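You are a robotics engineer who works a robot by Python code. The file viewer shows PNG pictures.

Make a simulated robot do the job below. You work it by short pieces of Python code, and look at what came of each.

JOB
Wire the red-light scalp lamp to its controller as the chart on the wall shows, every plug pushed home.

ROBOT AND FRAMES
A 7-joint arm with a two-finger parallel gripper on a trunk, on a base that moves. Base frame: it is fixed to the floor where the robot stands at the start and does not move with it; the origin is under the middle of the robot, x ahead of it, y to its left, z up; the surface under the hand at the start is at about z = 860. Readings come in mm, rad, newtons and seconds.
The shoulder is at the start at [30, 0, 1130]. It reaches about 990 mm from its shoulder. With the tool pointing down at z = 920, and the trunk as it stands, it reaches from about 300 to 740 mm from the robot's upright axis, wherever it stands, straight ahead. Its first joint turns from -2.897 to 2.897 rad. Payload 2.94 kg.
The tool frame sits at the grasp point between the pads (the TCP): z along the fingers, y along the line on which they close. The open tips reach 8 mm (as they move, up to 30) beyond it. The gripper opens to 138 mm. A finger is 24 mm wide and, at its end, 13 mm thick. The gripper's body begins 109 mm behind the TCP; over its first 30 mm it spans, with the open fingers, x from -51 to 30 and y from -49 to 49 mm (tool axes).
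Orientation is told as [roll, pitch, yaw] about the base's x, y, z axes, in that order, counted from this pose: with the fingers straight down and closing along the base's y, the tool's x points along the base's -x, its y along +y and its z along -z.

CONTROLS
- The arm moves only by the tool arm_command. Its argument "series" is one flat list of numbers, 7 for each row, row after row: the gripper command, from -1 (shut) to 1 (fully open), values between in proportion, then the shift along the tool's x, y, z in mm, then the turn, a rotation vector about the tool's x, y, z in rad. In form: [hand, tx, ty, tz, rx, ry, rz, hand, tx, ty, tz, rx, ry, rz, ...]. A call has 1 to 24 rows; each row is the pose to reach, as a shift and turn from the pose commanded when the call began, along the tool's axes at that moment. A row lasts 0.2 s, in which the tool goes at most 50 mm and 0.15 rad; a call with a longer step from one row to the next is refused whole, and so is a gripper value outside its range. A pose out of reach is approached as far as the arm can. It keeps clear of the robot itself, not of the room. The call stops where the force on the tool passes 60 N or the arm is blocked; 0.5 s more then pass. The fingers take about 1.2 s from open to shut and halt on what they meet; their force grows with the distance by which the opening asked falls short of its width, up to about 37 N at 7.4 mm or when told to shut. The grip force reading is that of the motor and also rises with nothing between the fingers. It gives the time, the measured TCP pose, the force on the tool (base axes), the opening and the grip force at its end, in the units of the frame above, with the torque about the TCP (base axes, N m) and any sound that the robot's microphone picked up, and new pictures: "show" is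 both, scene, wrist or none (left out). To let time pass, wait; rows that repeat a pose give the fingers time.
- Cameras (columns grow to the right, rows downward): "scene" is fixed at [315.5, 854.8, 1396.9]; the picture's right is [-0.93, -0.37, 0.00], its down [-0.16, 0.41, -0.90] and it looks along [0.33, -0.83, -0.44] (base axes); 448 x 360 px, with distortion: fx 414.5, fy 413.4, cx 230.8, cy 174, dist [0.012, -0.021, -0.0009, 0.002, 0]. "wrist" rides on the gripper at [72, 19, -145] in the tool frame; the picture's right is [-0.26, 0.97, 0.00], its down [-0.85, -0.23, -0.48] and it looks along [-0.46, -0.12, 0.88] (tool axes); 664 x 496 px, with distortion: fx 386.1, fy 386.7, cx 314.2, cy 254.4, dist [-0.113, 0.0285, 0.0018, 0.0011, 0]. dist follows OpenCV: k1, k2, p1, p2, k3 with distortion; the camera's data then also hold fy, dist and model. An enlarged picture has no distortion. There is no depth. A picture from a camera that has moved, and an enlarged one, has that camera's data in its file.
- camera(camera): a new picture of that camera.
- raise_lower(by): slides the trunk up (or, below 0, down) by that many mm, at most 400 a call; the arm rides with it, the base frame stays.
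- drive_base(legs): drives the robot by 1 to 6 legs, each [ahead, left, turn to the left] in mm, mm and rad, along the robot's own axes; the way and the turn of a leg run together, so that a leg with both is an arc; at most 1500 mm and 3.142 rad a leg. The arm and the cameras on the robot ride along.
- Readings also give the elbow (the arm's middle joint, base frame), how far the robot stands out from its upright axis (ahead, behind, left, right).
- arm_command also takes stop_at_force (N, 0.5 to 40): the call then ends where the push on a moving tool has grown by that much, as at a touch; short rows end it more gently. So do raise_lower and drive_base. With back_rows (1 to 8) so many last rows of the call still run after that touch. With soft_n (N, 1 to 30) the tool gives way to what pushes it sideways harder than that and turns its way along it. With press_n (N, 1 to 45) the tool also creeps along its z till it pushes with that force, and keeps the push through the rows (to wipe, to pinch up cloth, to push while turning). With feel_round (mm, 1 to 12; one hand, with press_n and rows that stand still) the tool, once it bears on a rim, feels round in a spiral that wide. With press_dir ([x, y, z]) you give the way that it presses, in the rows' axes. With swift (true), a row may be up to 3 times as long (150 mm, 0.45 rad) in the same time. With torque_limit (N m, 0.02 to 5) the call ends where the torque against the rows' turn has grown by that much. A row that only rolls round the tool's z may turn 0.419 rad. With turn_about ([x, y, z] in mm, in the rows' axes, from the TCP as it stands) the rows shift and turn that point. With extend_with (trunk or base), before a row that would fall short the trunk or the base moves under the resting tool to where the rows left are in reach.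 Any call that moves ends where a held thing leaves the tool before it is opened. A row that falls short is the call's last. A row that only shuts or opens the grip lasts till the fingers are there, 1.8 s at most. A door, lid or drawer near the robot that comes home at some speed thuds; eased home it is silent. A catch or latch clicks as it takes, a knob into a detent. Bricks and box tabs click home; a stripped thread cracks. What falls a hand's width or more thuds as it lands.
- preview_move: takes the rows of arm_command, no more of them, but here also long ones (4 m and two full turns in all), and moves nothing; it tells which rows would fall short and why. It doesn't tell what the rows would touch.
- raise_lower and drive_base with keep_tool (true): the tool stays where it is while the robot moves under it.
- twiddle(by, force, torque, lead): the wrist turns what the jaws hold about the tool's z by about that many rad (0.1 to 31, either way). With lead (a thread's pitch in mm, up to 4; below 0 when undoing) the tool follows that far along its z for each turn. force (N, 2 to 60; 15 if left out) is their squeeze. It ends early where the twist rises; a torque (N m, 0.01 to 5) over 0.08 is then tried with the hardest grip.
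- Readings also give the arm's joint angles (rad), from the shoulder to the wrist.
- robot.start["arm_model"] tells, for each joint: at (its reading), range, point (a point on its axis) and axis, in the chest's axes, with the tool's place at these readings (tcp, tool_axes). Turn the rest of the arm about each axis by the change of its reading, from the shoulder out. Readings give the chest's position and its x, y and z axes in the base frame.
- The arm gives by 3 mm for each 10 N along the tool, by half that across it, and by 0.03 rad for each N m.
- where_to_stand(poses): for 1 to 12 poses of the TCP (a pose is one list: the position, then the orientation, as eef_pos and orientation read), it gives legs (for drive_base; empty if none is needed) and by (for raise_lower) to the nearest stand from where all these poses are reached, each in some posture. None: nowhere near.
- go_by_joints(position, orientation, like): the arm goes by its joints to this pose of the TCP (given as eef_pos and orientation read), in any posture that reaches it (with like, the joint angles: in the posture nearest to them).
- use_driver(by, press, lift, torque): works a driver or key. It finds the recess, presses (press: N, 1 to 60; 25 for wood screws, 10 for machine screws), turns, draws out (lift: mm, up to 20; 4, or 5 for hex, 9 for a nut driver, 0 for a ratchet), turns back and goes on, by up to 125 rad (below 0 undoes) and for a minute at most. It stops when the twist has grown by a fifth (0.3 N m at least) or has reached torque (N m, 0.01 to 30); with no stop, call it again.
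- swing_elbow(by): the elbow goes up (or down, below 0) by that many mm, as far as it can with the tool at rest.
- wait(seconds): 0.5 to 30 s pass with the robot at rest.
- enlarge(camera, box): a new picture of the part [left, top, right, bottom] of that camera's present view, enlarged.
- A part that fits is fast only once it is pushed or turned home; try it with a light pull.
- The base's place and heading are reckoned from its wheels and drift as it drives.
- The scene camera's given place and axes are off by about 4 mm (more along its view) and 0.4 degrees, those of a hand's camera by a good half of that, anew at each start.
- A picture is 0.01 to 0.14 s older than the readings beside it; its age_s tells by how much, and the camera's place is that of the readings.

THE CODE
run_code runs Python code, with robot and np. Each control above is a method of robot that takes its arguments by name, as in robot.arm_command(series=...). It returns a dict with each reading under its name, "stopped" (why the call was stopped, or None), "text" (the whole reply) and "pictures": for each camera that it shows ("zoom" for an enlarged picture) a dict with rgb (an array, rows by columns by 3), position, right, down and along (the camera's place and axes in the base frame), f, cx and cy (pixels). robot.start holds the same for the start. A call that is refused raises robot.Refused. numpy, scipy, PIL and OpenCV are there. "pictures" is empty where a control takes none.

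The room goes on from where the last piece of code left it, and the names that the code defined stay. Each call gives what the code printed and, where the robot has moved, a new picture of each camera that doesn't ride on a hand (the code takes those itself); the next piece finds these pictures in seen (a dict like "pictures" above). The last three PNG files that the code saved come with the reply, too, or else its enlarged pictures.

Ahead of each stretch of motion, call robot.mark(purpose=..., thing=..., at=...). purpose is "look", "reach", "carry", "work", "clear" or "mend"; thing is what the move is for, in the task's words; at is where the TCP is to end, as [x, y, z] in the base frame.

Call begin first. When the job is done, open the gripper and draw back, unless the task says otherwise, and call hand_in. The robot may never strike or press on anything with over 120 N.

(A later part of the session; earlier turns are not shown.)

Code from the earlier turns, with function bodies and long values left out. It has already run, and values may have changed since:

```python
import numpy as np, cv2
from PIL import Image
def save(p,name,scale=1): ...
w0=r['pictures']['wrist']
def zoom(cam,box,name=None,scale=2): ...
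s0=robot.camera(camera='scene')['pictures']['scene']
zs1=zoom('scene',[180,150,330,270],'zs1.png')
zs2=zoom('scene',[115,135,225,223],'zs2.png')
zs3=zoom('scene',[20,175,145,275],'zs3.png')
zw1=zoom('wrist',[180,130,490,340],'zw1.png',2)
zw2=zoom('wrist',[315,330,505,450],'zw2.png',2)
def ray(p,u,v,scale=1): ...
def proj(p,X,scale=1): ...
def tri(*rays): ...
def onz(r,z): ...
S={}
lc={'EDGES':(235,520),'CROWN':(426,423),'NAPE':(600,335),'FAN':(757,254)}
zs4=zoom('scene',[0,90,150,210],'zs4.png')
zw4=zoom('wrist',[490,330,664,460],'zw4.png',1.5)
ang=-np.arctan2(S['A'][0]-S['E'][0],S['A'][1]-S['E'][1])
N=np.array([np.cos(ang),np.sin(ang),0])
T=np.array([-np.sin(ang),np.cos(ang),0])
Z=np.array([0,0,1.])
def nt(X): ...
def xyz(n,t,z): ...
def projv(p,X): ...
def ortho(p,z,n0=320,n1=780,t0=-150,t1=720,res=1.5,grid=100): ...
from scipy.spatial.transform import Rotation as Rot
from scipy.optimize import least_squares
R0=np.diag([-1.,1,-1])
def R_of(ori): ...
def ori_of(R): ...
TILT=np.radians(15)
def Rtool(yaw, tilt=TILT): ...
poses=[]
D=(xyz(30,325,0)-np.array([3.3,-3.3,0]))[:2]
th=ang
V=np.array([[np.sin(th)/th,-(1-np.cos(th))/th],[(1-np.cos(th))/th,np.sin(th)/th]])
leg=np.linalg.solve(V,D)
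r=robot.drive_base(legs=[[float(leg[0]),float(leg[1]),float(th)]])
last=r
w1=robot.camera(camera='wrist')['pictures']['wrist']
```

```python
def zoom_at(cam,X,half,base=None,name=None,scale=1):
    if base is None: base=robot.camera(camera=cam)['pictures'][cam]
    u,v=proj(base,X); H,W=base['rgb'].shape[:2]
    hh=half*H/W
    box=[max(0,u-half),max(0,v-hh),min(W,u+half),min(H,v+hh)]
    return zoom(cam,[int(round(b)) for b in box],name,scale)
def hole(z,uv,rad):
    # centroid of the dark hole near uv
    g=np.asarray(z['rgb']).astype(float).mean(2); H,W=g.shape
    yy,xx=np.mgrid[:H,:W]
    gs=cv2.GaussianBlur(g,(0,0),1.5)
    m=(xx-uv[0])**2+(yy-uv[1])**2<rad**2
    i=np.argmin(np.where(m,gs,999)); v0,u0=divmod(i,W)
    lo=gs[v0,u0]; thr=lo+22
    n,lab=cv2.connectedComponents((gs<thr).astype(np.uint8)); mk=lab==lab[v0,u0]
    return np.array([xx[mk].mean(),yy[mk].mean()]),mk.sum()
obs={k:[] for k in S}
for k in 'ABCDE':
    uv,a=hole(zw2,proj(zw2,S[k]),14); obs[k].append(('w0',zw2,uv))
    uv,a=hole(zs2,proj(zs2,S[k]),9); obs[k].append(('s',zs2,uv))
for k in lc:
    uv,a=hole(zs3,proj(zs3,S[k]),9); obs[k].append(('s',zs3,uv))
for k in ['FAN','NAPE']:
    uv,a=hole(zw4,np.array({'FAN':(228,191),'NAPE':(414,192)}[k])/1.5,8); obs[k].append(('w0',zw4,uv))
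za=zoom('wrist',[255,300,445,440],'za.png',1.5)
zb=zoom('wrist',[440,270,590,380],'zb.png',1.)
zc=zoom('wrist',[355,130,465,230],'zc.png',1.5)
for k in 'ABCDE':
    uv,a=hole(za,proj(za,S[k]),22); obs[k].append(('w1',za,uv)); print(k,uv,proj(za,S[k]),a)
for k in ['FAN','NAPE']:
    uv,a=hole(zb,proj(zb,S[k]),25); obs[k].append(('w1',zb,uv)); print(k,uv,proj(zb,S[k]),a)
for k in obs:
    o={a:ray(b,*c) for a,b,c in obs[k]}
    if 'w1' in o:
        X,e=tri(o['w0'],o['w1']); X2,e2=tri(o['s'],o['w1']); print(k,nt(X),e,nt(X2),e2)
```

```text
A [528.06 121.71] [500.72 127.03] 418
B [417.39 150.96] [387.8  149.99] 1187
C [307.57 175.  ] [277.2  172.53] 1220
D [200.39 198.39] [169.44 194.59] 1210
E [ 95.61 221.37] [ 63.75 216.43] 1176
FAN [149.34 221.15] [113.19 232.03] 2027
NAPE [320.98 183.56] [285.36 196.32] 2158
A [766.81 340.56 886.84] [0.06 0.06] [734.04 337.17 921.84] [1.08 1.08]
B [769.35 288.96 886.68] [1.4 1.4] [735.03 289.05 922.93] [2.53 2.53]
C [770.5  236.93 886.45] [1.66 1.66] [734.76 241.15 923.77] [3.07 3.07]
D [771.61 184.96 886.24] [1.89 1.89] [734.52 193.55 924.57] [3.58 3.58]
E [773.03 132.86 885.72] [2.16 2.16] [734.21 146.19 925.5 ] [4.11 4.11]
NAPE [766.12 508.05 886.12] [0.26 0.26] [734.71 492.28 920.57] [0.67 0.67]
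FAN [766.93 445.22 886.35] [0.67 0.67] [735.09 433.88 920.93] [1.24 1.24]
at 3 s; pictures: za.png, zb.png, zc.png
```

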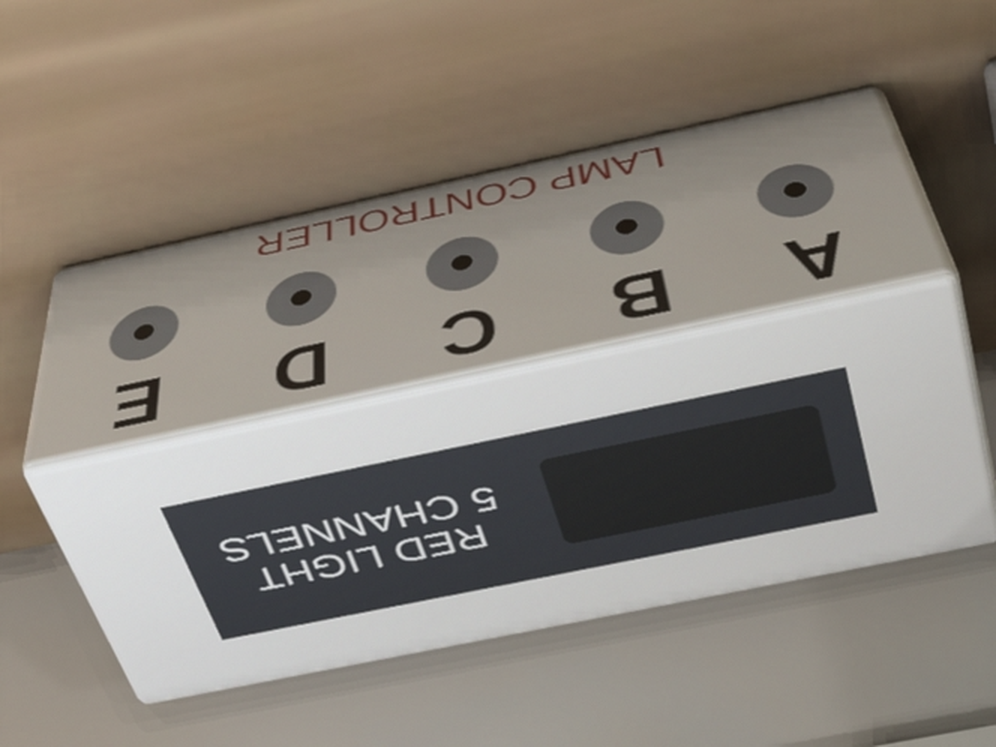

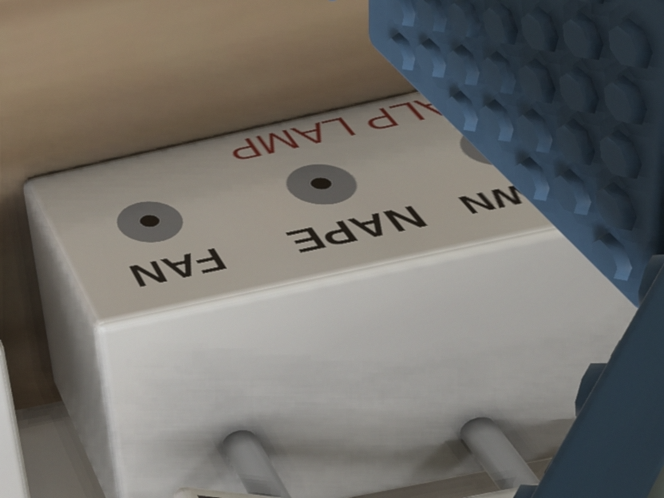

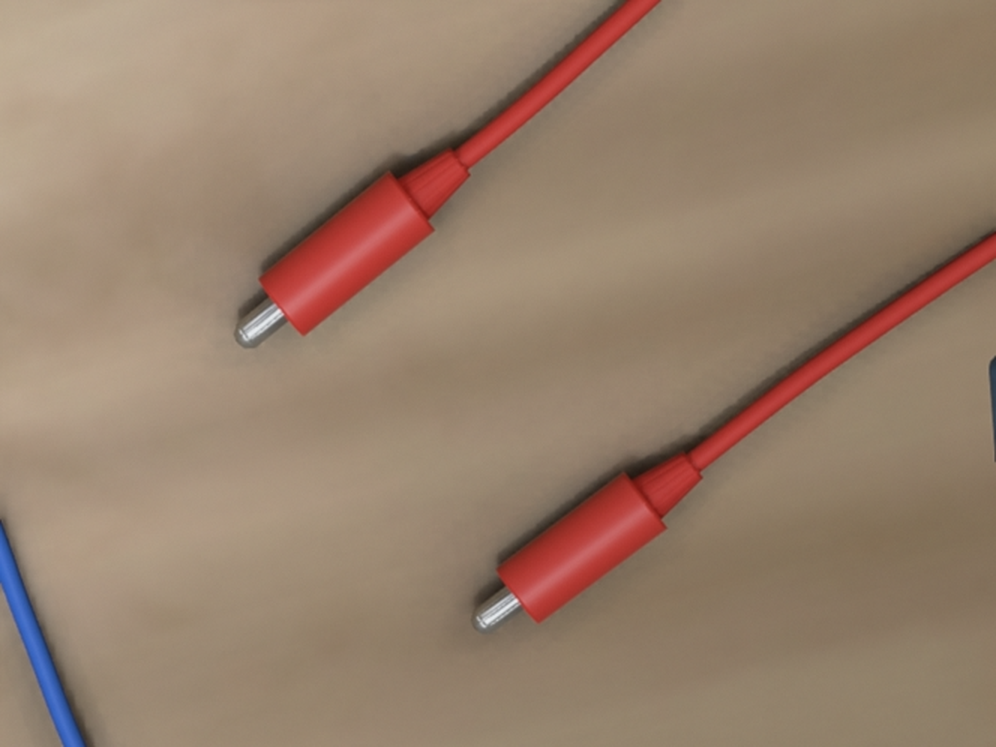

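```python
def camRt(p): return np.array([p['right'],p['down'],p['along']],float).T, np.array(p['position'],float)
def withpose(p,R,t):
    q=dict(p); q['right'],q['down'],q['along']=R.T; q['position']=t; return q
CAL={'w':np.zeros(6),'s':np.zeros(6),'d':np.zeros(3)}
def fix(p,kind,cal=None,extra=None):
    cal=CAL if cal is None else cal
    R,t=camRt(p)
    U,_,Vt=np.linalg.svd(R); R=U@Vt
    e=cal['s'] if kind=='s' else cal['w']
    if extra is not None: e=e+extra
    t=t+R@e[:3]; R=R@Rot.from_rotvec(e[3:]).as_matrix()
    if kind in('s','w0'):
        d=cal['d']; Q=Rot.from_euler('z',d[2]).as_matrix(); c=np.array([120,305,0.])
        t=Q@(t-c)+c+np.array([d[0],d[1],0]); R=Q@R
    return withpose(p,R,t)
# extra tie points (pin tips / boot ends)
tie={}
zd=zoom('wrist',[225,110,395,300],'zd.png',2)
print(zd['f'],zc['f'])
for n,uv in [('r1 front',(518,596)),('r1 rear',(645,500)),('r1 tip',(475,628)),('r1 boot',(695,464)),('r1 s1',(498,569)),('r1 s2',(539,623)),('r1 p1',(503,589)),('r1 p2',(521,608))]:
    print(n,nt(onz(ray(zc,*uv,1.5),877)))
```

```text
992.9 1855.2
r1 front [566.24 378.83 877.  ]
r1 rear [553.78 403.22 877.  ]
r1 tip [570.46 370.4  877.  ]
r1 boot [549.32 412.55 877.  ]
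r1 s1 [560.11 376.06 877.  ]
r1 s2 [572.47 381.81 877.  ]
r1 p1 [564.19 376.39 877.  ]
r1 p2 [568.7  379.04 877.  ]
at 3 s; pictures: zd.png
```

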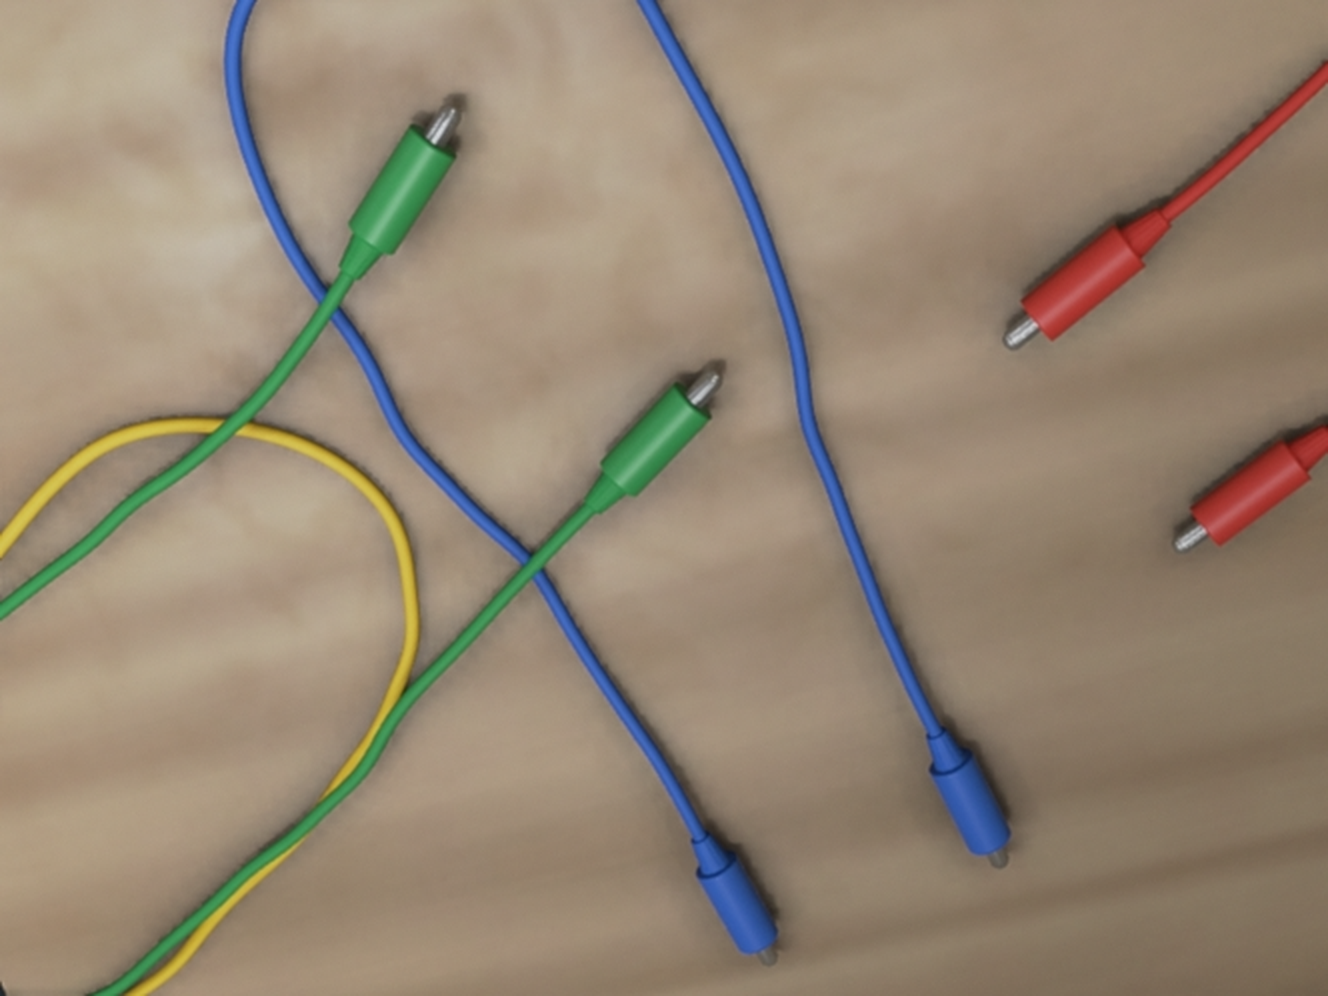

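```python
def U(u,v,s): return np.array([(u+0.5)/s-0.5,(v+0.5)/s-0.5])
obs['b1boot']=[('s',zs1,U(284,332,2)),('w0',zw1,U(995,709,2)),('w1',zd,U(701,838,2))]
obs['b2boot']=[('s',zs1,U(198,414,2)),('w0',zw1,U(1203,677,2)),('w1',zd,U(937,734,2))]
obs['r1boot']=[('s',zs1,U(107,603,2)),('w1',zc,U(695,464,1.5))]
obs['r2boot']=[('s',zs1,U(308,634,2)),('w1',zc,U(462,163,1.5))]
obs['cTE']=[('s',zs2,U(845,110,2)),('w0',zw2,U(84,455,2)),('w1',za,U(25,466,1.5))]
obs['cTA']=[('s',zs2,U(255,388,2)),('w0',zw2,U(1302,466,2)),('w1',za,U(957,274,1.5))]
def BA(obs,verbose=True,sig=0.0005):
    keys=[k for k in obs if len(obs[k])>=2 or k in lc]
    views=sorted({o[0] for k in keys for o in obs[k]}-{'s','w0'})
    X0=[]
    for k in keys:
        X0.append(P[k] if k in P else (S[k] if k in S else tri(*[ray(fix(b,a),*c) for a,b,c in obs[k]])[0]))
    x0=np.concatenate([CAL['w'],CAL['s'],CAL['d'],np.zeros(6*len(views)),np.ravel(X0)])
    nv=len(views)
    def f(x,rep=False):
        cal={'w':x[:6],'s':x[6:12],'d':x[12:15]}
        ex={v:x[15+6*i:21+6*i] for i,v in enumerate(views)}
        X=dict(zip(keys,x[15+6*nv:].reshape(-1,3)))
        res=[x[:3]/1.8,x[3:6]/0.003,x[6:9]/np.array([3,3,5]),x[9:12]/0.006,x[12:15]/np.array([30,30,0.05])]
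        for v in views: res+= [ex[v][:3]/0.4,ex[v][3:]/0.0012]
        cache={}
        for k in keys:
            for a,b,c in obs[k]:
                if id(b) not in cache: cache[id(b)]=fix(b,a,cal,ex.get(a))
                q=cache[id(b)]
                dist=np.linalg.norm(X[k]-q['position'])
                e=(proj(q,X[k])-c)/q['f']*dist
                s_=np.hypot(0.1 if k in S else 0.5,dist*0.0002)
                res.append(e/s_)
                if rep and np.abs(e).max()>2.5*s_: print('  res',k,a,e)
        zs=np.array([X[k][2] for k in S]); res.append((zs-zs.mean())/0.1)
        for grp in (['A','B','C','D','E'],['EDGES','CROWN','NAPE','FAN']):
            Y=np.array([X[k] for k in grp]); res.append(np.diff(Y,2,axis=0)[:,:2].ravel()/0.1)
        if rep: return cal,X,ex
        return np.concatenate(res)
    sol=least_squares(f,x0,x_scale='jac',loss='soft_l1',f_scale=2.5,max_nfev=30)
    cal,X,ex=f(sol.x,True)
    CAL.update(cal); P.update(X); EX.update(ex)
    if verbose:
        print('cost',sol.cost,'w',cal['w'][:3],np.degrees(cal['w'][3:]),'s',cal['s'][:3],np.degrees(cal['s'][3:]),'d',cal['d'][:2],np.degrees(cal['d'][2]))
        for k in keys: print(k,nt(X[k]))
P={};EX={}
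import time; t0=time.time(); BA(obs); print(time.time()-t0)
```

```text
res A w1 [0.53 1.9 ]
cost 43.549390190787506 w [ 0.03  0.13 -0.64] [-0.06  0.02  0.05] s [-0.38  1.41  3.1 ] [-0.08 -0.13 -0.29] d [ 3.52 -0.17] 0.7943138636943405
A [749.85 338.89 908.86]
B [751.14 289.33 908.96]
C [752.37 239.74 908.93]
D [753.56 190.13 908.93]
E [754.74 140.52 908.93]
EDGES [743.61 617.31 908.94]
CROWN [745.01 557.7  908.92]
NAPE [746.4  498.07 908.97]
FAN [747.81 438.42 908.89]
b1boot [623.29 231.01 875.18]
b2boot [608.1  301.   875.17]
r1boot [549.98 413.1  876.2 ]
r2boot [486.71 380.99 875.09]
cTE [756.3  107.42 951.82]
cTA [750.34 372.16 952.18]
5.01803994178772
at 3 s; pictures: none, as the robot has not moved
```

```python
from scipy.interpolate import CubicSpline, PchipInterpolator
obs['A']=[o for o in obs['A'] if o[0]!='w1']+[('w1',za,U(795,189.5,1.5))]
def pose(r=None):
    r=last if r is None else r
    return np.array(r['eef_pos'],float),R_of(r['orientation'])
def g_of(w): return float(np.clip(w/69.-1,-1,1))
def rows_of(traj):
    p0,Rr=pose(); out=[]
    for g,p,R in traj:
        out+=[float(g)]+[float(x) for x in Rr.T@(p-p0)]+[float(x) for x in Rot.from_matrix(Rr.T@R).as_rotvec()]
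    return out
def yaw_tilt(R):
    y=R[:,1]; yaw=np.arctan2(-y[0],y[1])
    h=np.array([np.cos(yaw),np.sin(yaw),0]); z=R[:,2]
    return yaw,np.arctan2(z@h,-z[2])
def plan(wps,g0,g1=None,vmax=42,wmax=0.135,nmin=2,gspan=(0,0.8),rspan=(0,1)):
    """smooth path through wps=[p,...] ending with (p,R); rotation blended over rspan"""
    p0,Ra=pose(); *mid,(pe,Re)=wps
    pts=np.array([p0]+list(mid)+[pe]); d=np.r_[0,np.cumsum(np.linalg.norm(np.diff(pts,axis=0),axis=1)+1e-6)]; d/=d[-1]
    sp=PchipInterpolator(d,pts) if len(pts)>2 else (lambda s: p0+np.multiply.outer(s,pe-p0))
    rv=Rot.from_matrix(Re@Ra.T).as_rotvec()
    ya,ta=yaw_tilt(Ra); ye,te=yaw_tilt(Re); dy=(ye-ya+np.pi)%(2*np.pi)-np.pi
    if 'force_dy' in globals() and force_dy is not None and np.sign(dy)!=force_dy: dy+=force_dy*2*np.pi
    ea=Rot.from_matrix(Rtool(ya,ta).T@Ra).as_rotvec(); ee=Rot.from_matrix(Rtool(ye,te).T@Re).as_rotvec()
    def Rat(s):
        a=np.clip((s-rspan[0])/(rspan[1]-rspan[0]),0,1)
        return Rtool(ya+a*dy,ta+a*(te-ta))@Rot.from_rotvec(ea*(1-a)+ee*a).as_matrix()
    ss=np.linspace(0,1,401); PP=sp(ss); RR=Rot.from_matrix(np.array([Rat(s) for s in ss]))
    c=np.maximum(np.linalg.norm(np.diff(PP,axis=0),axis=1)/vmax,(RR[:-1].inv()*RR[1:]).magnitude()/wmax)+1e-9
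    C=np.r_[0,np.cumsum(c)]
    n=max(nmin,int(np.ceil(C[-1]+1.2)))
    w=np.ones(n)
    if n>=4: w[0]=0.55; w[-1]=0.3; w[-2]=0.8
    elif n>=2: w[-1]=0.5
    while C[-1]/w.sum()>1.04: w=np.insert(w,1,1.)
    cum=np.cumsum(w)/w.sum(); sk=np.interp(cum*C[-1],C,ss)
    g1=g0 if g1 is None else g1
    return [(g0+(g1-g0)*np.clip((cu-gspan[0])/(gspan[1]-gspan[0]),0,1),np.array(sp(s)),Rat(s)) for s,cu in zip(sk,cum)]
force_dy=None
def brief(r):
    print('t',r['time'],'stop',r['stopped'],'nt',nt(r['eef_pos']),'yaw/tilt',np.degrees(np.array(yaw_tilt(R_of(r['orientation'])))-[ang,0]),'F(ntz)',nt(r['ft_force']),'tq',r['ft_torque'],'w',r['width'],'gf',r['grasp_force'])
def go(traj,full=False,**kw):
    global last
    r=robot.arm_command(series=rows_of(traj),**kw); last=r
    brief(r)
    if full or r['stopped'] or 'sound' in r['text'] or 'short' in r['text']: print(r['text'])
    return r
def mark(purpose,thing,at): robot.mark(purpose=purpose,thing=thing,at=[float(x) for x in at])
LT=30.
def grasp_pose(front,yaw,ztab,clear=1.5,back=4.,tilt=TILT):
    R=Rtool(yaw,tilt); h=np.array([np.cos(yaw),np.sin(yaw),0])
    cf=R@np.array([-12,0,LT]); cl=R@np.array([12,0,LT])
    p=front-back*h-(cf@h)*h; p[2]=ztab+clear-cl[2]
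    return p,R
BA(obs,False)
q=fix(zc,'w1')
fr=onz(ray(q,518,596,1.5),875); re=onz(ray(q,645,500,1.5),875); yaw=np.arctan2(*(fr-re)[1::-1]); print(nt(fr),np.degrees(yaw-ang))
pg,Rg=grasp_pose(fr,yaw,868)
ph=pg-50*Rg[:,2]
tr=plan([(ph,Rg)],1,g_of(36)); print(len(tr))
print(robot.preview_move(series=rows_of(tr))['text'])
mark('reach','red lead plug',pg)
r=go(tr,True)
w2=robot.camera(camera='wrist')['pictures']['wrist']; save(w2,'w2.png',1.5)
z2=zoom_at('wrist',fr,70,w2,'z2.png',1.5)
```

```text
[567.83 379.45 875.  ] -62.97539767615206
10
every row is in reach
t 5.9 stop None nt [551.53 414.21 950.  ] yaw/tilt [-62.89  14.95] F(ntz) [ 0.37  0.53 -0.2 ] tq [0.0, 0.04, 0.0] w 36.1 gf 0.1
time: 5.9
eef_pos: [646.5, 240.4, 950.0]
orientation: [-0.003, -0.261, -1.385]
ft_force: [0.5, 0.4, -0.2]
ft_torque: [0.0, 0.04, 0.0]
width: 36.1
grasp_force: 0.1
joint angles: [-0.759, 0.586, -0.583, 1.812, 0.077, 0.773, 1.314]
elbow: [356.5, 380.4, 1415.1]
joints allow a turn about the tool's z of: [2.443, -5.061]
trunk travel left (down, up): [-350.0, 104.0]
robot x, y, heading: [121.1, 307.2, -0.283]
stands out: [566.0, 283.0, 283.0, 283.0]
chest position: [118.6, 304.0, 1130.4]
chest axes: [[0.9603, -0.2791, -0.0001], [0.2791, 0.9603, 0.0], [0.0001, 0.0, 1.0]]
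at 6 s; pictures: scene, w2.png, z2.png
```

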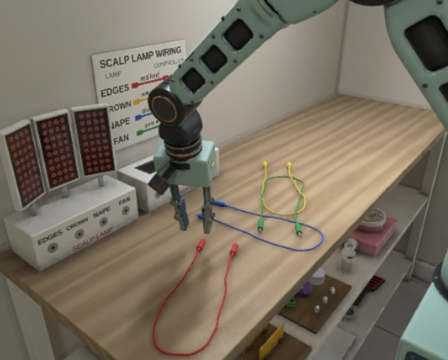

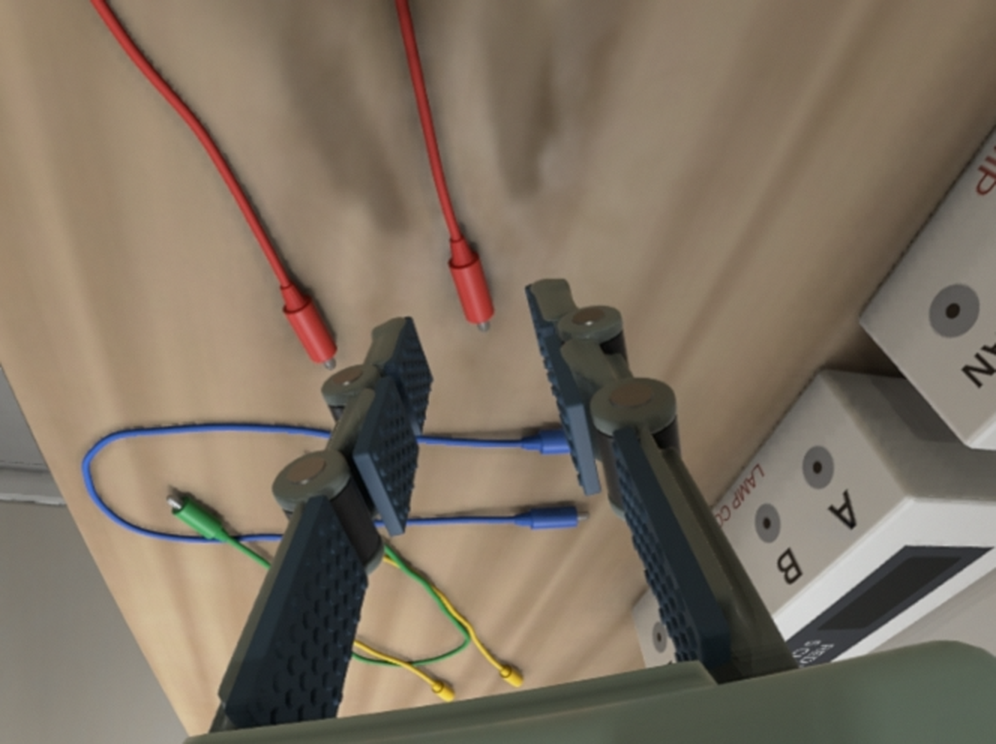

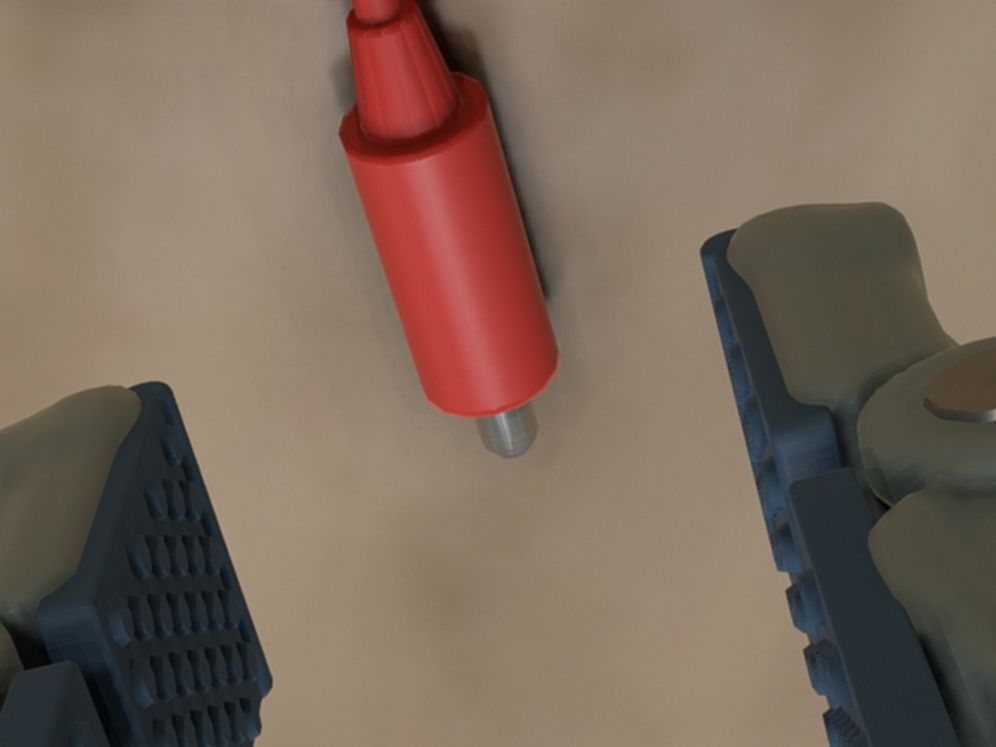

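```python
def chroma(rgb,col):
    a=cv2.GaussianBlur(np.asarray(rgb).astype(np.float32),(0,0),0.8); R,G,B=a[...,0],a[...,1],a[...,2]; s=R+G+B+25
    if col=='red': return (R-G)/s/0.185
    if col=='blue': return np.minimum((B-R)/s/0.13,(B-G)/s/0.125)
    if col=='green': return np.minimum((G-R)/s/0.11,(G-B)/s/0.10)
    if col=='yellow': return (G-B)/s/0.16
def contour(z,col):
    c=chroma(z['rgb'],col); c2=cv2.resize(c,None,fx=2,fy=2,interpolation=cv2.INTER_LINEAR)
    m=(c2>1).astype(np.uint8); m=cv2.morphologyEx(m,cv2.MORPH_OPEN,np.ones((3,3),np.uint8))
    cs,_=cv2.findContours(m,cv2.RETR_EXTERNAL,cv2.CHAIN_APPROX_NONE)
    pts=np.concatenate([k[:,0,:] for k in cs if len(k)>80]).astype(float)
    H,W=m.shape; ok=(pts[:,0]>2)&(pts[:,0]<W-3)&(pts[:,1]>2)&(pts[:,1]<H-3)
    return (pts[ok]+0.5)/2-0.5
DIM=dict(r=6.9,L=28.,rb1=4.4,rb2=2.9,Lb=10.,rp=2.6,Lp=10.)
def axis_of(yaw,pitch): return np.array([np.cos(yaw)*np.cos(pitch),np.sin(yaw)*np.cos(pitch),np.sin(pitch)])
def circ(c,a,r,n=40):
    e1=np.cross(a,[0,0,1.]); e1/=np.linalg.norm(e1); e2=np.cross(a,e1); t=np.linspace(0,2*np.pi,n,endpoint=False)
    return c+r*(np.cos(t)[:,None]*e1+np.sin(t)[:,None]*e2)
def pj(q,X):
    X=X-q['position']; z=X@q['along']
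    return np.c_[q['f']*(X@q['right'])/z+q['cx'],q['f']*(X@q['down'])/z+q['cy']]
from scipy.spatial import ConvexHull
def hulls(q,F,a,D):
    b=np.r_[circ(F,a,D['r']),circ(F-D['L']*a,a,D['r'])]
    t=np.r_[circ(F-D['L']*a,a,D['rb1']),circ(F-(D['L']+D['Lb'])*a,a,D['rb2'])]
    pin=np.r_[circ(F,a,D['rp']),circ(F+(D['Lp']-2.0)*a,a,D['rp']),circ(F+D['Lp']*a,a,D['rp']*0.45)]
    cab=np.r_[circ(F-(D['L']+D['Lb'])*a,a,2.2),circ(F-(D['L']+D['Lb']+4)*a,a,2.2)]
    return [ConvexHull(pj(q,x)) for x in (b,t,pin,cab)]
def sd(h,pts): return (pts@h.equations[:,:2].T+h.equations[:,2]).max(1)
def sres(q,pts,F,a,D):
    h=hulls(q,F,a,D); k=np.linalg.norm(F-q['position'])/q['f']
    return np.minimum(np.minimum(sd(h[0],pts),sd(h[1],pts)),sd(h[3],pts))*k
def draw(q,F,a,D,name,pts=None,scale=1.5,extra=()):
    im=cv2.resize(np.ascontiguousarray(q['rgb']).astype(np.uint8),None,fx=scale,fy=scale,interpolation=cv2.INTER_CUBIC)
    if pts is not None:
        for p in pts: cv2.circle(im,tuple(np.round((p+0.5)*scale-0.5).astype(int)),1,(0,0,0),-1)
    for h in hulls(q,F,a,D)[:3]:
        cv2.polylines(im,[np.round(((h.points[h.vertices]+0.5)*scale-0.5)*16).astype(np.int32)],True,(255,255,255),1,cv2.LINE_AA,4)
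    for X in extra: cv2.drawMarker(im,tuple(np.round(proj(q,X,scale)).astype(int)),(0,255,255),cv2.MARKER_CROSS,14,1)
    if name: Image.fromarray(im).save(name)
    return im
def fit_plug(views,col,F0,yaw0,pitch0=0.,zsig=None,psig=0.02,dims=(),gates=(6,2.5,1.0,0.6),z0=None,prior=None):
    """views: list of corrected zoom pictures"""
    cs=[contour(q,col) for q in views]
    x=np.r_[F0,yaw0,pitch0,[DIM[k] for k in dims]]; z0=F0[2] if z0 is None else z0
    def un(x):
        D=dict(DIM); D.update(zip(dims,x[5:])); return x[:3],axis_of(x[3],x[4]),D
    for gate in gates:
        sel=[]
        for q,c in zip(views,cs):
            d=sres(q,c,*un(x)); s=c[np.abs(d)<gate]; sel.append(s[::max(1,len(s)//250)])
        def f(x):
            res=[sres(q,s,*un(x))/0.15*np.sqrt(25/max(len(s),25)) for q,s in zip(views,sel)]
            rho=np.concatenate(res); k=gate/0.15*0.3*0.3
            rho=np.sign(rho)*k*np.sqrt(2*(np.sqrt(1+(rho/k)**2)-1))
            pr=[(x[4]-pitch0)/psig]
            if zsig: pr.append((x[2]-z0)/zsig)
            if prior: pr+=list(prior(x))
            return np.r_[rho,pr]
        x=least_squares(f,x,x_scale=np.r_[1,1,1,.05,.05,[1]*len(dims)],diff_step=None,max_nfev=25).x
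    F,a,D=un(x)
    print('fit',nt(F),'yaw',round(np.degrees(x[3]-ang),2),'pitch',round(np.degrees(x[4]),2),{k:round(D[k],2) for k in dims},'rms',[round(float(np.sqrt(np.mean(sres(q,s,F,a,D)**2))),3) for q,s in zip(views,sel)],[len(s) for s in sel])
    return F,x[3],x[4],D,sel
z2=zoom_at('wrist',fr-np.array([np.cos(yaw),np.sin(yaw),0])*14,60,w2)
z2b=zoom('wrist',[480,170,664,400]); z2c=zoom('wrist',[300,270,420,370],'z2c.png',1.5)
for k in ['A','B','FAN']:
    q=fix(z2b,'w2'); uv,a=hole(z2b,proj(q,P[k]),14); print(k,uv,proj(q,P[k]),a)
    obs[k].append(('w2',z2b,uv))
V=[fix(zc,'w1'),fix(z2,'w2')]
F,yw,pt,D,sel=fit_plug(V,'red',fr,yaw,dims=('r','L','rb1','rb2','Lb'))
draw(V[0],F,axis_of(yw,pt),D,'f1.png',sel[0]); _=draw(V[1],F,axis_of(yw,pt),D,'f2.png',sel[1])
```

```text
A [358.83 300.55] [362.94 304.12] 143
B [286.92 375.98] [289.74 379.71] 95
FAN [567.78  81.75] [576.44  83.8 ] 354
fit [567.36 379.27 875.48] yaw -63.16 pitch 0.16 {'r': np.float64(6.28), 'L': np.float64(28.0), 'rb1': np.float64(4.63), 'rb2': np.float64(1.56), 'Lb': np.float64(16.71)} rms [0.203, 0.258] [351, 263]
at 6 s; pictures: z2c.png, f1.png, f2.png
```

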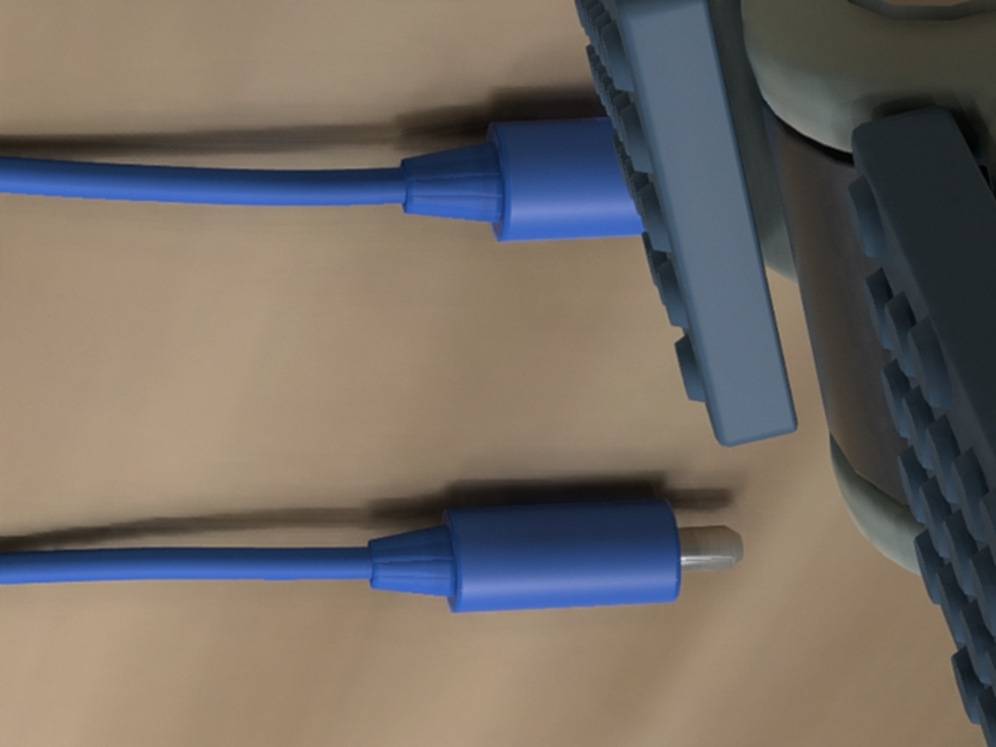

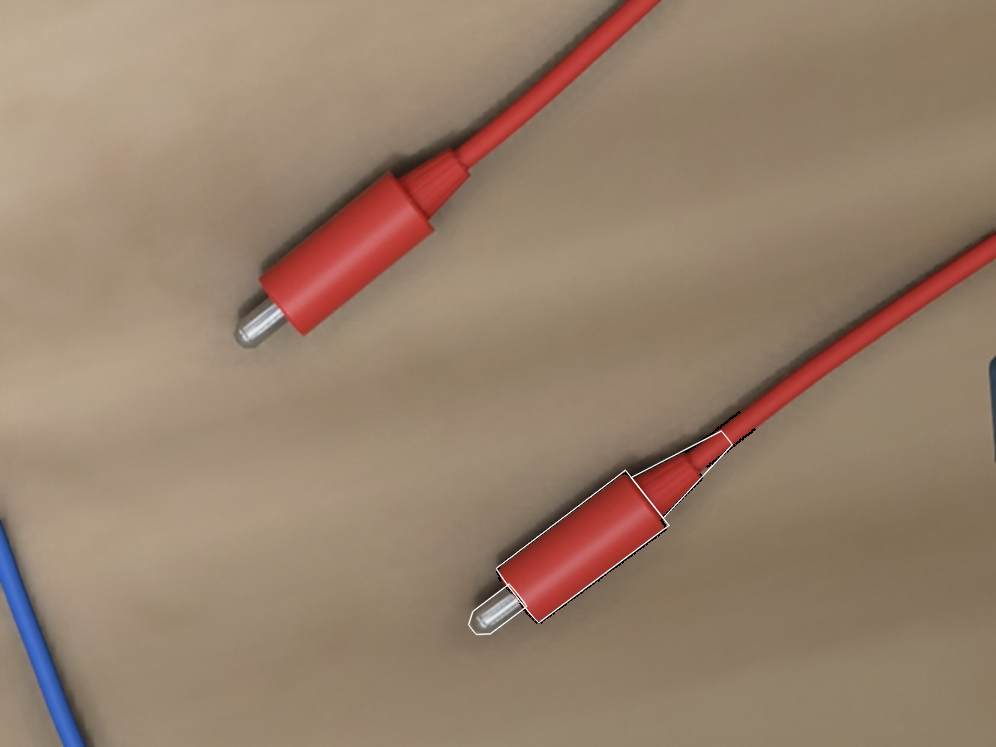

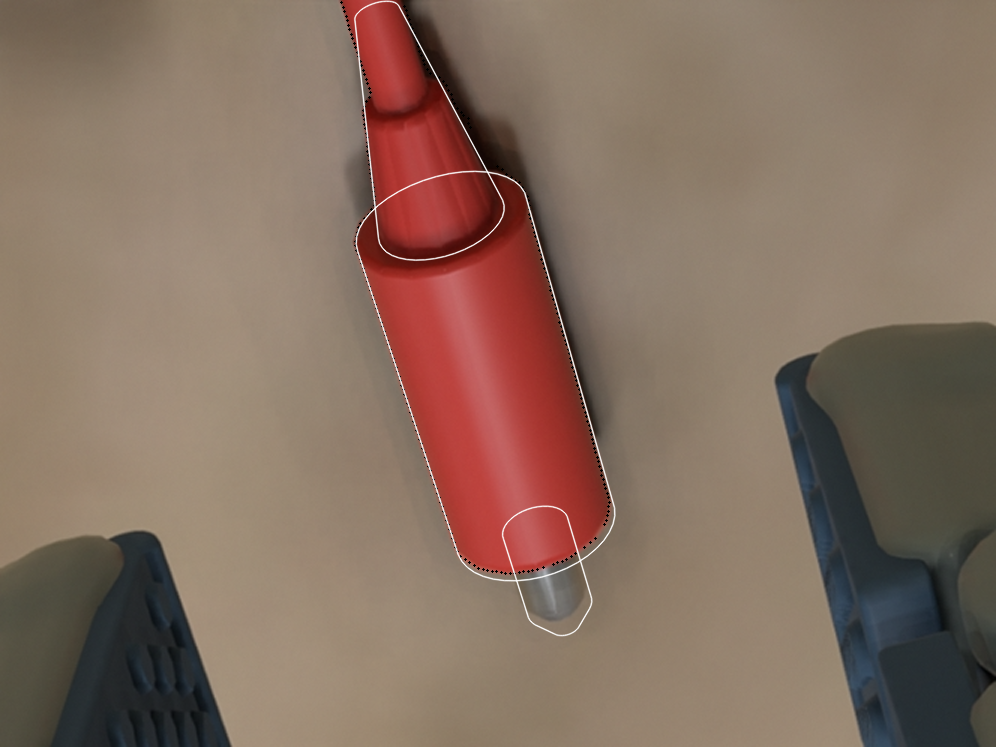

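```python
obs['b1boot'].append(('w2',z2c,U(371,564,1.5))); obs['b2boot'].append(('w2',z2c,U(403,186,1.5)))
obs['r1boot'].append(('w2',z2,U(402,98,1.5)))
BA(obs)
DIM.update(r=6.3,rb1=4.3,rb2=2.9,Lb=10,rp=2.3,Lp=9.5)
V=[fix(zc,'w1',extra=EX['w1']),fix(z2,'w2',extra=EX['w2'])]
F,yw,pt,D,sel=fit_plug(V,'red',F,yw,dims=('r','L'),gates=(2.5,1.2,0.8,0.6))
_=draw(V[1],F,axis_of(yw,pt),D,'f2.png',sel[1])
def totool(q,r=None):
    p,R=pose(r); Rc,t=camRt(q); return withpose(q,R.T@Rc,R.T@(t-p))
zfg=zoom('wrist',[235,170,400,294],'zfg.png',2)
qt=totool(fix(zfg,'w2'))
print(qt['position'],qt['along'])
```

```text
cost 12.287248792175316 w [-1.02 -0.24 -1.17] [ 0.04 -0.08  0.05] s [-1.05  2.4  -0.28] [-0.16 -0.12 -0.4 ] d [ 1.86 -0.39] 0.7428719847234804
A [750.58 337.6  904.83]
B [751.74 287.61 904.84]
C [752.89 237.61 904.84]
D [754.04 187.64 904.85]
E [755.19 137.67 904.86]
EDGES [744.19 617.62 904.86]
CROWN [745.55 557.62 904.85]
NAPE [746.92 497.6  904.88]
FAN [748.28 437.56 904.83]
b1boot [622.73 228.94 871.28]
b2boot [607.3  299.37 871.45]
r1boot [549.13 412.26 872.39]
r2boot [485.36 379.99 871.53]
cTE [756.97 104.35 948.  ]
cTA [750.89 370.96 948.45]
fit [566.36 377.84 871.58] yaw -63.39 pitch 0.98 {'r': np.float64(6.38), 'L': np.float64(28.47)} rms [0.162, 0.142] [316, 255]
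[  72.33   17.64 -145.68] [-0.46 -0.13  0.88]
at 6 s; pictures: f2.png, zfg.png
```

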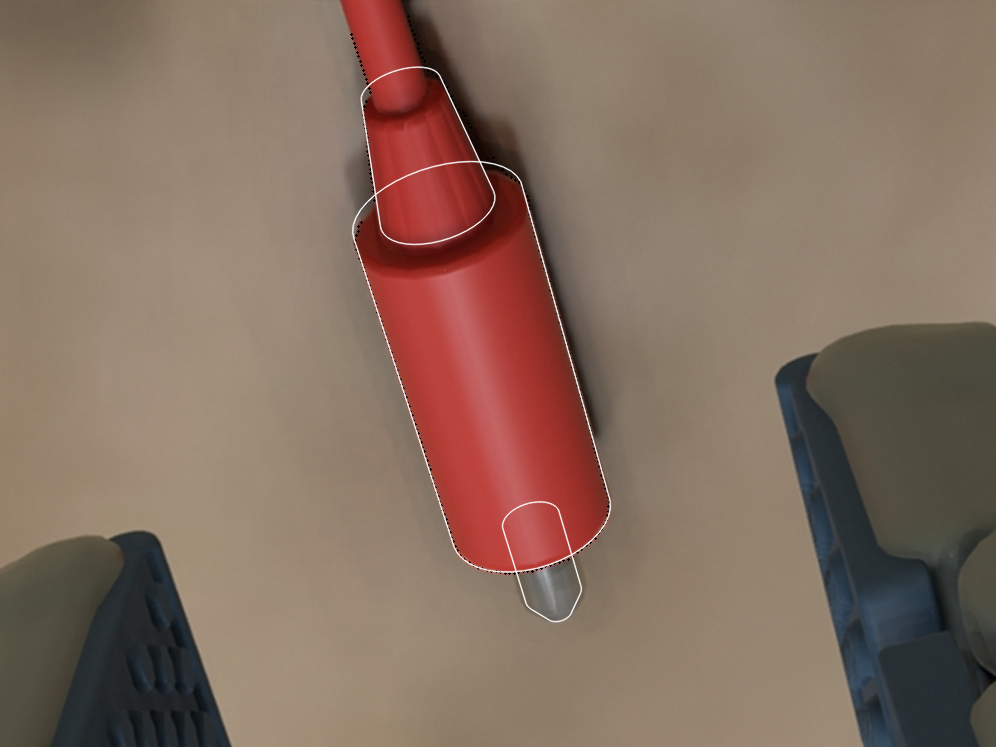

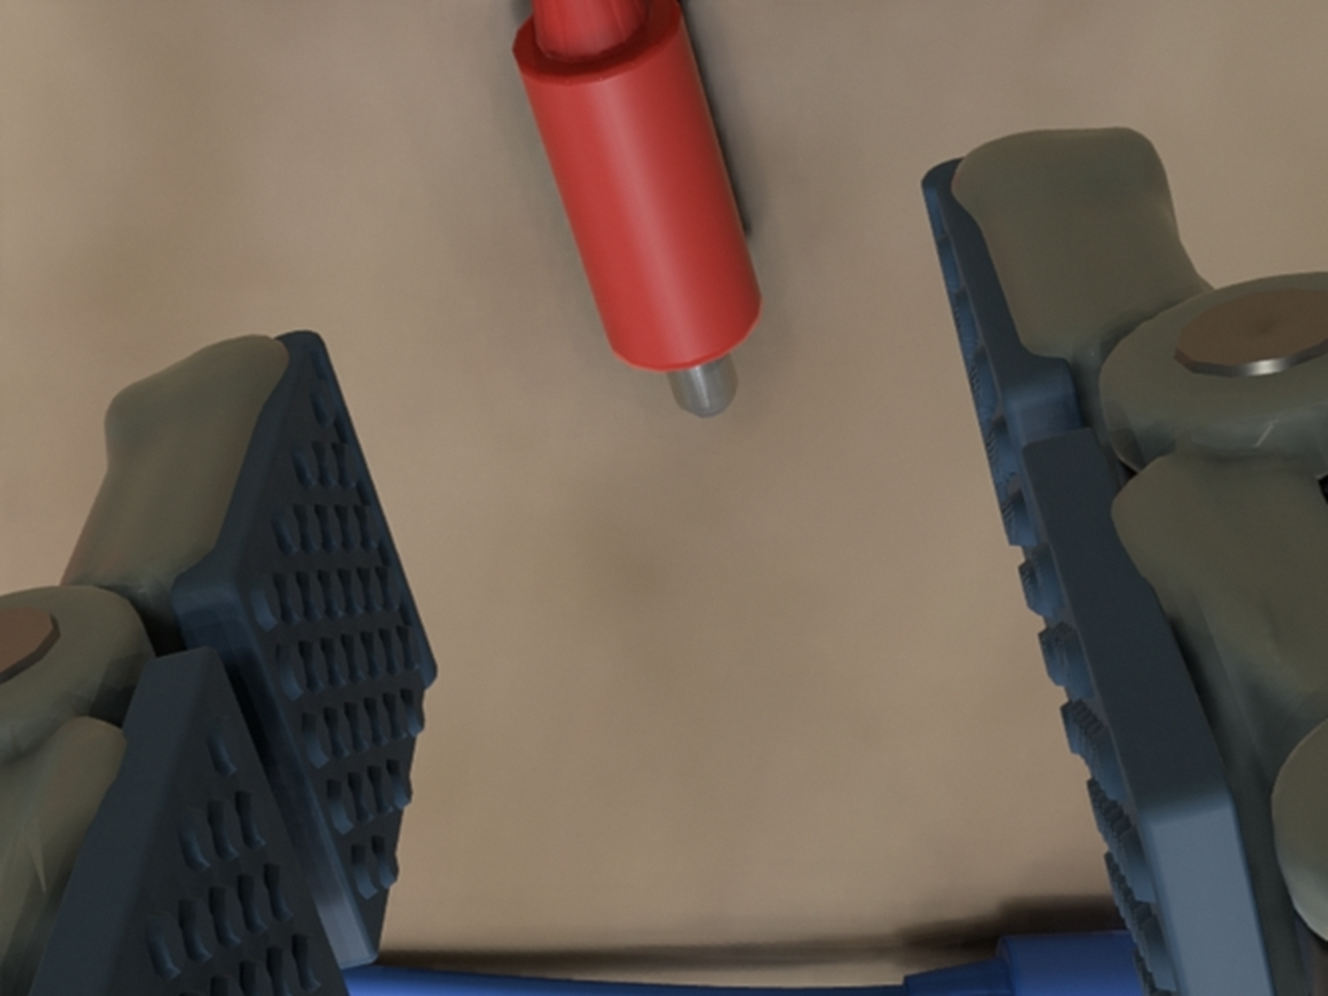

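```python
def onax(r,i,val): o,d=r; return o+d*(val-o[i])/d[i]
for zz in (24,27,30):
    print(zz,[onax(ray(qt,*uv,2),2,zz) for uv in [(319,331),(438,678),(921,173)]])
print('x=12',onax(ray(qt,319,331,2),0,12),onax(ray(qt,921,173,2),0,12),'x=-12',onax(ray(qt,438,678,2),0,-12))
# open fingers at the start
q1=totool(fix(w1,'w1'),{'eef_pos':[484.7,149.8,1201.9],'orientation':[-0.001,-0.001,-0.282]})
for zz in (4,8,12): print(zz,[onax(ray(q1,*uv,1.5),2,zz) for uv in [(241,388),(274,452),(716,266),(721,338)]])
zsf=zoom('scene',[160,185,235,260],'zsf.png',2)
qs=fix(zsf,'s'); p,R=pose()
im=cv2.resize(np.ascontiguousarray(zsf['rgb']),None,fx=2,fy=2,interpolation=cv2.INTER_CUBIC)
for y in (-18,18):
    for x in (-12,12):
        cv2.drawMarker(im,tuple(np.round(proj(qs,p+R@np.array([x,y,28]),2)).astype(int)),(0,255,255),cv2.MARKER_CROSS,12,1)
Image.fromarray(im).save('zsf.png')
```

```text
24 [array([ 11.57, -18.67,  24.  ]), array([-12.58, -18.74,  24.  ]), array([11.69, 17.83, 24.  ])]
27 [array([ 10.5 , -19.31,  27.  ]), array([-14.08, -19.38,  27.  ]), array([10.62, 17.83, 27.  ])]
30 [array([  9.42, -19.96,  30.  ]), array([-15.58, -20.02,  30.  ]), array([ 9.55, 17.83, 30.  ])]
x=12 [ 12.   -18.42  22.81] [12.   17.83 23.14] x=-12 [-12.   -18.49  22.84]
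4 [array([  9.46, -72.05,   4.  ]), array([-15.16, -72.09,   4.  ]), array([10.08, 71.44,  4.  ]), array([-12.32,  71.16,   4.  ])]
8 [array([  7.82, -74.43,   8.  ]), array([-17.44, -74.48,   8.  ]), array([ 8.46, 72.82,  8.  ]), array([-14.53,  72.53,   8.  ])]
12 [array([  6.18, -76.81,  12.  ]), array([-19.73, -76.86,  12.  ]), array([ 6.84, 74.2 , 12.  ]), array([-16.74,  73.91,  12.  ])]
at 6 s; pictures: zsf.png
```

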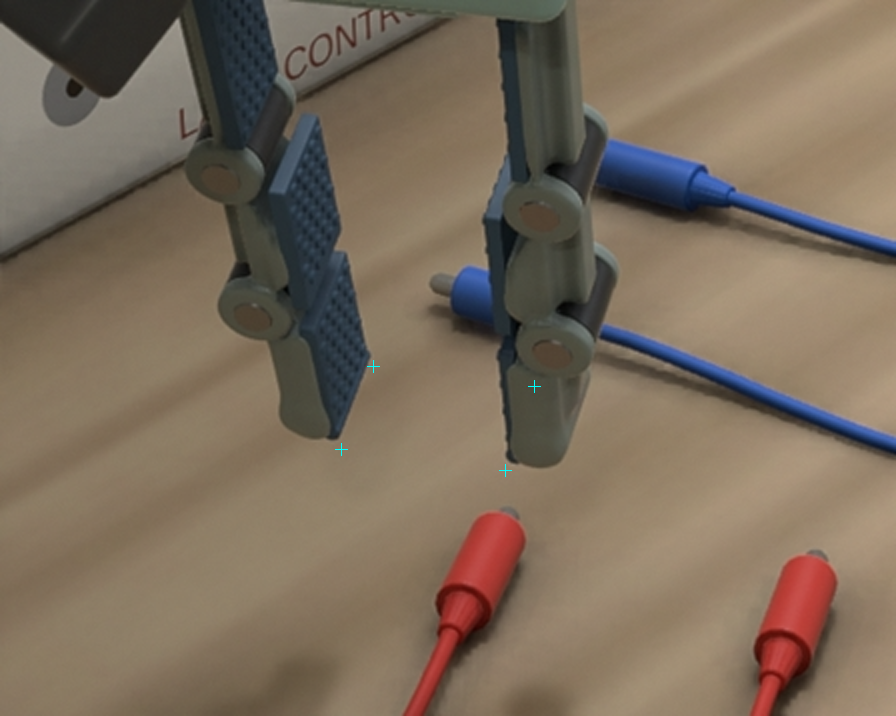

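```python
DIM.update(r=6.3,L=27.5,rb1=4.3,rb2=2.8,Lb=10)
F,yw,pt,D,sel=fit_plug(V,'red',F,yw,gates=(1.2,0.8,0.6),psig=0.005)
LT=24.; TILT=np.radians(12); ZT=865.1
def grasp_pose(front,yaw,ztab=None,clear=1.2,back=4.,tilt=None,pitch=0.):
    ztab=ZT if ztab is None else ztab; tilt=TILT if tilt is None else tilt
    R=Rtool(yaw,tilt); h=np.array([np.cos(yaw),np.sin(yaw),0])
    cf=R@np.array([-12,0,LT]); cl=R@np.array([12,0,LT])
    p=front-back*h-(cf@h)*h; p[2]=ztab+clear-min(cl[2],cf[2])
    return p,R
pg,Rg=grasp_pose(F,yw); print(nt(pg))
p0,Ra=pose(); g=g_of(30)
tr=plan([(pg-9*Rg[:,2],Rg)],g_of(36),g,vmax=20)+[(g,pg-d*Rg[:,2],Rg) for d in (6,4,2,0)]
mark('reach','red lead plug',pg)
r=go(tr,stop_at_force=3)
w3=robot.camera(camera='wrist')['pictures']['wrist']
z3=zoom_at('wrist',F-axis_of(yw,0)*14,70,w3,'z3.png',1.5)
zs=zoom_at('scene',F+np.array([0,0,10]),38,fix(s0,'s'),'zs.png',2)
```

```text
fit [566.29 378.05 871.5 ] yaw -63.23 pitch 0.41 {} rms [0.233, 0.192] [307, 298]
[556.96 396.55 892.27]
t 9.2 stop None nt [554.24 394.15 893.7 ] yaw/tilt [-63.51  11.97] F(ntz) [-0.3 -0.4 -0.6] tq [0.01, -0.01, 0.03] w 30.0 gf 0.0
at 9 s; pictures: scene, z3.png, zs.png
```

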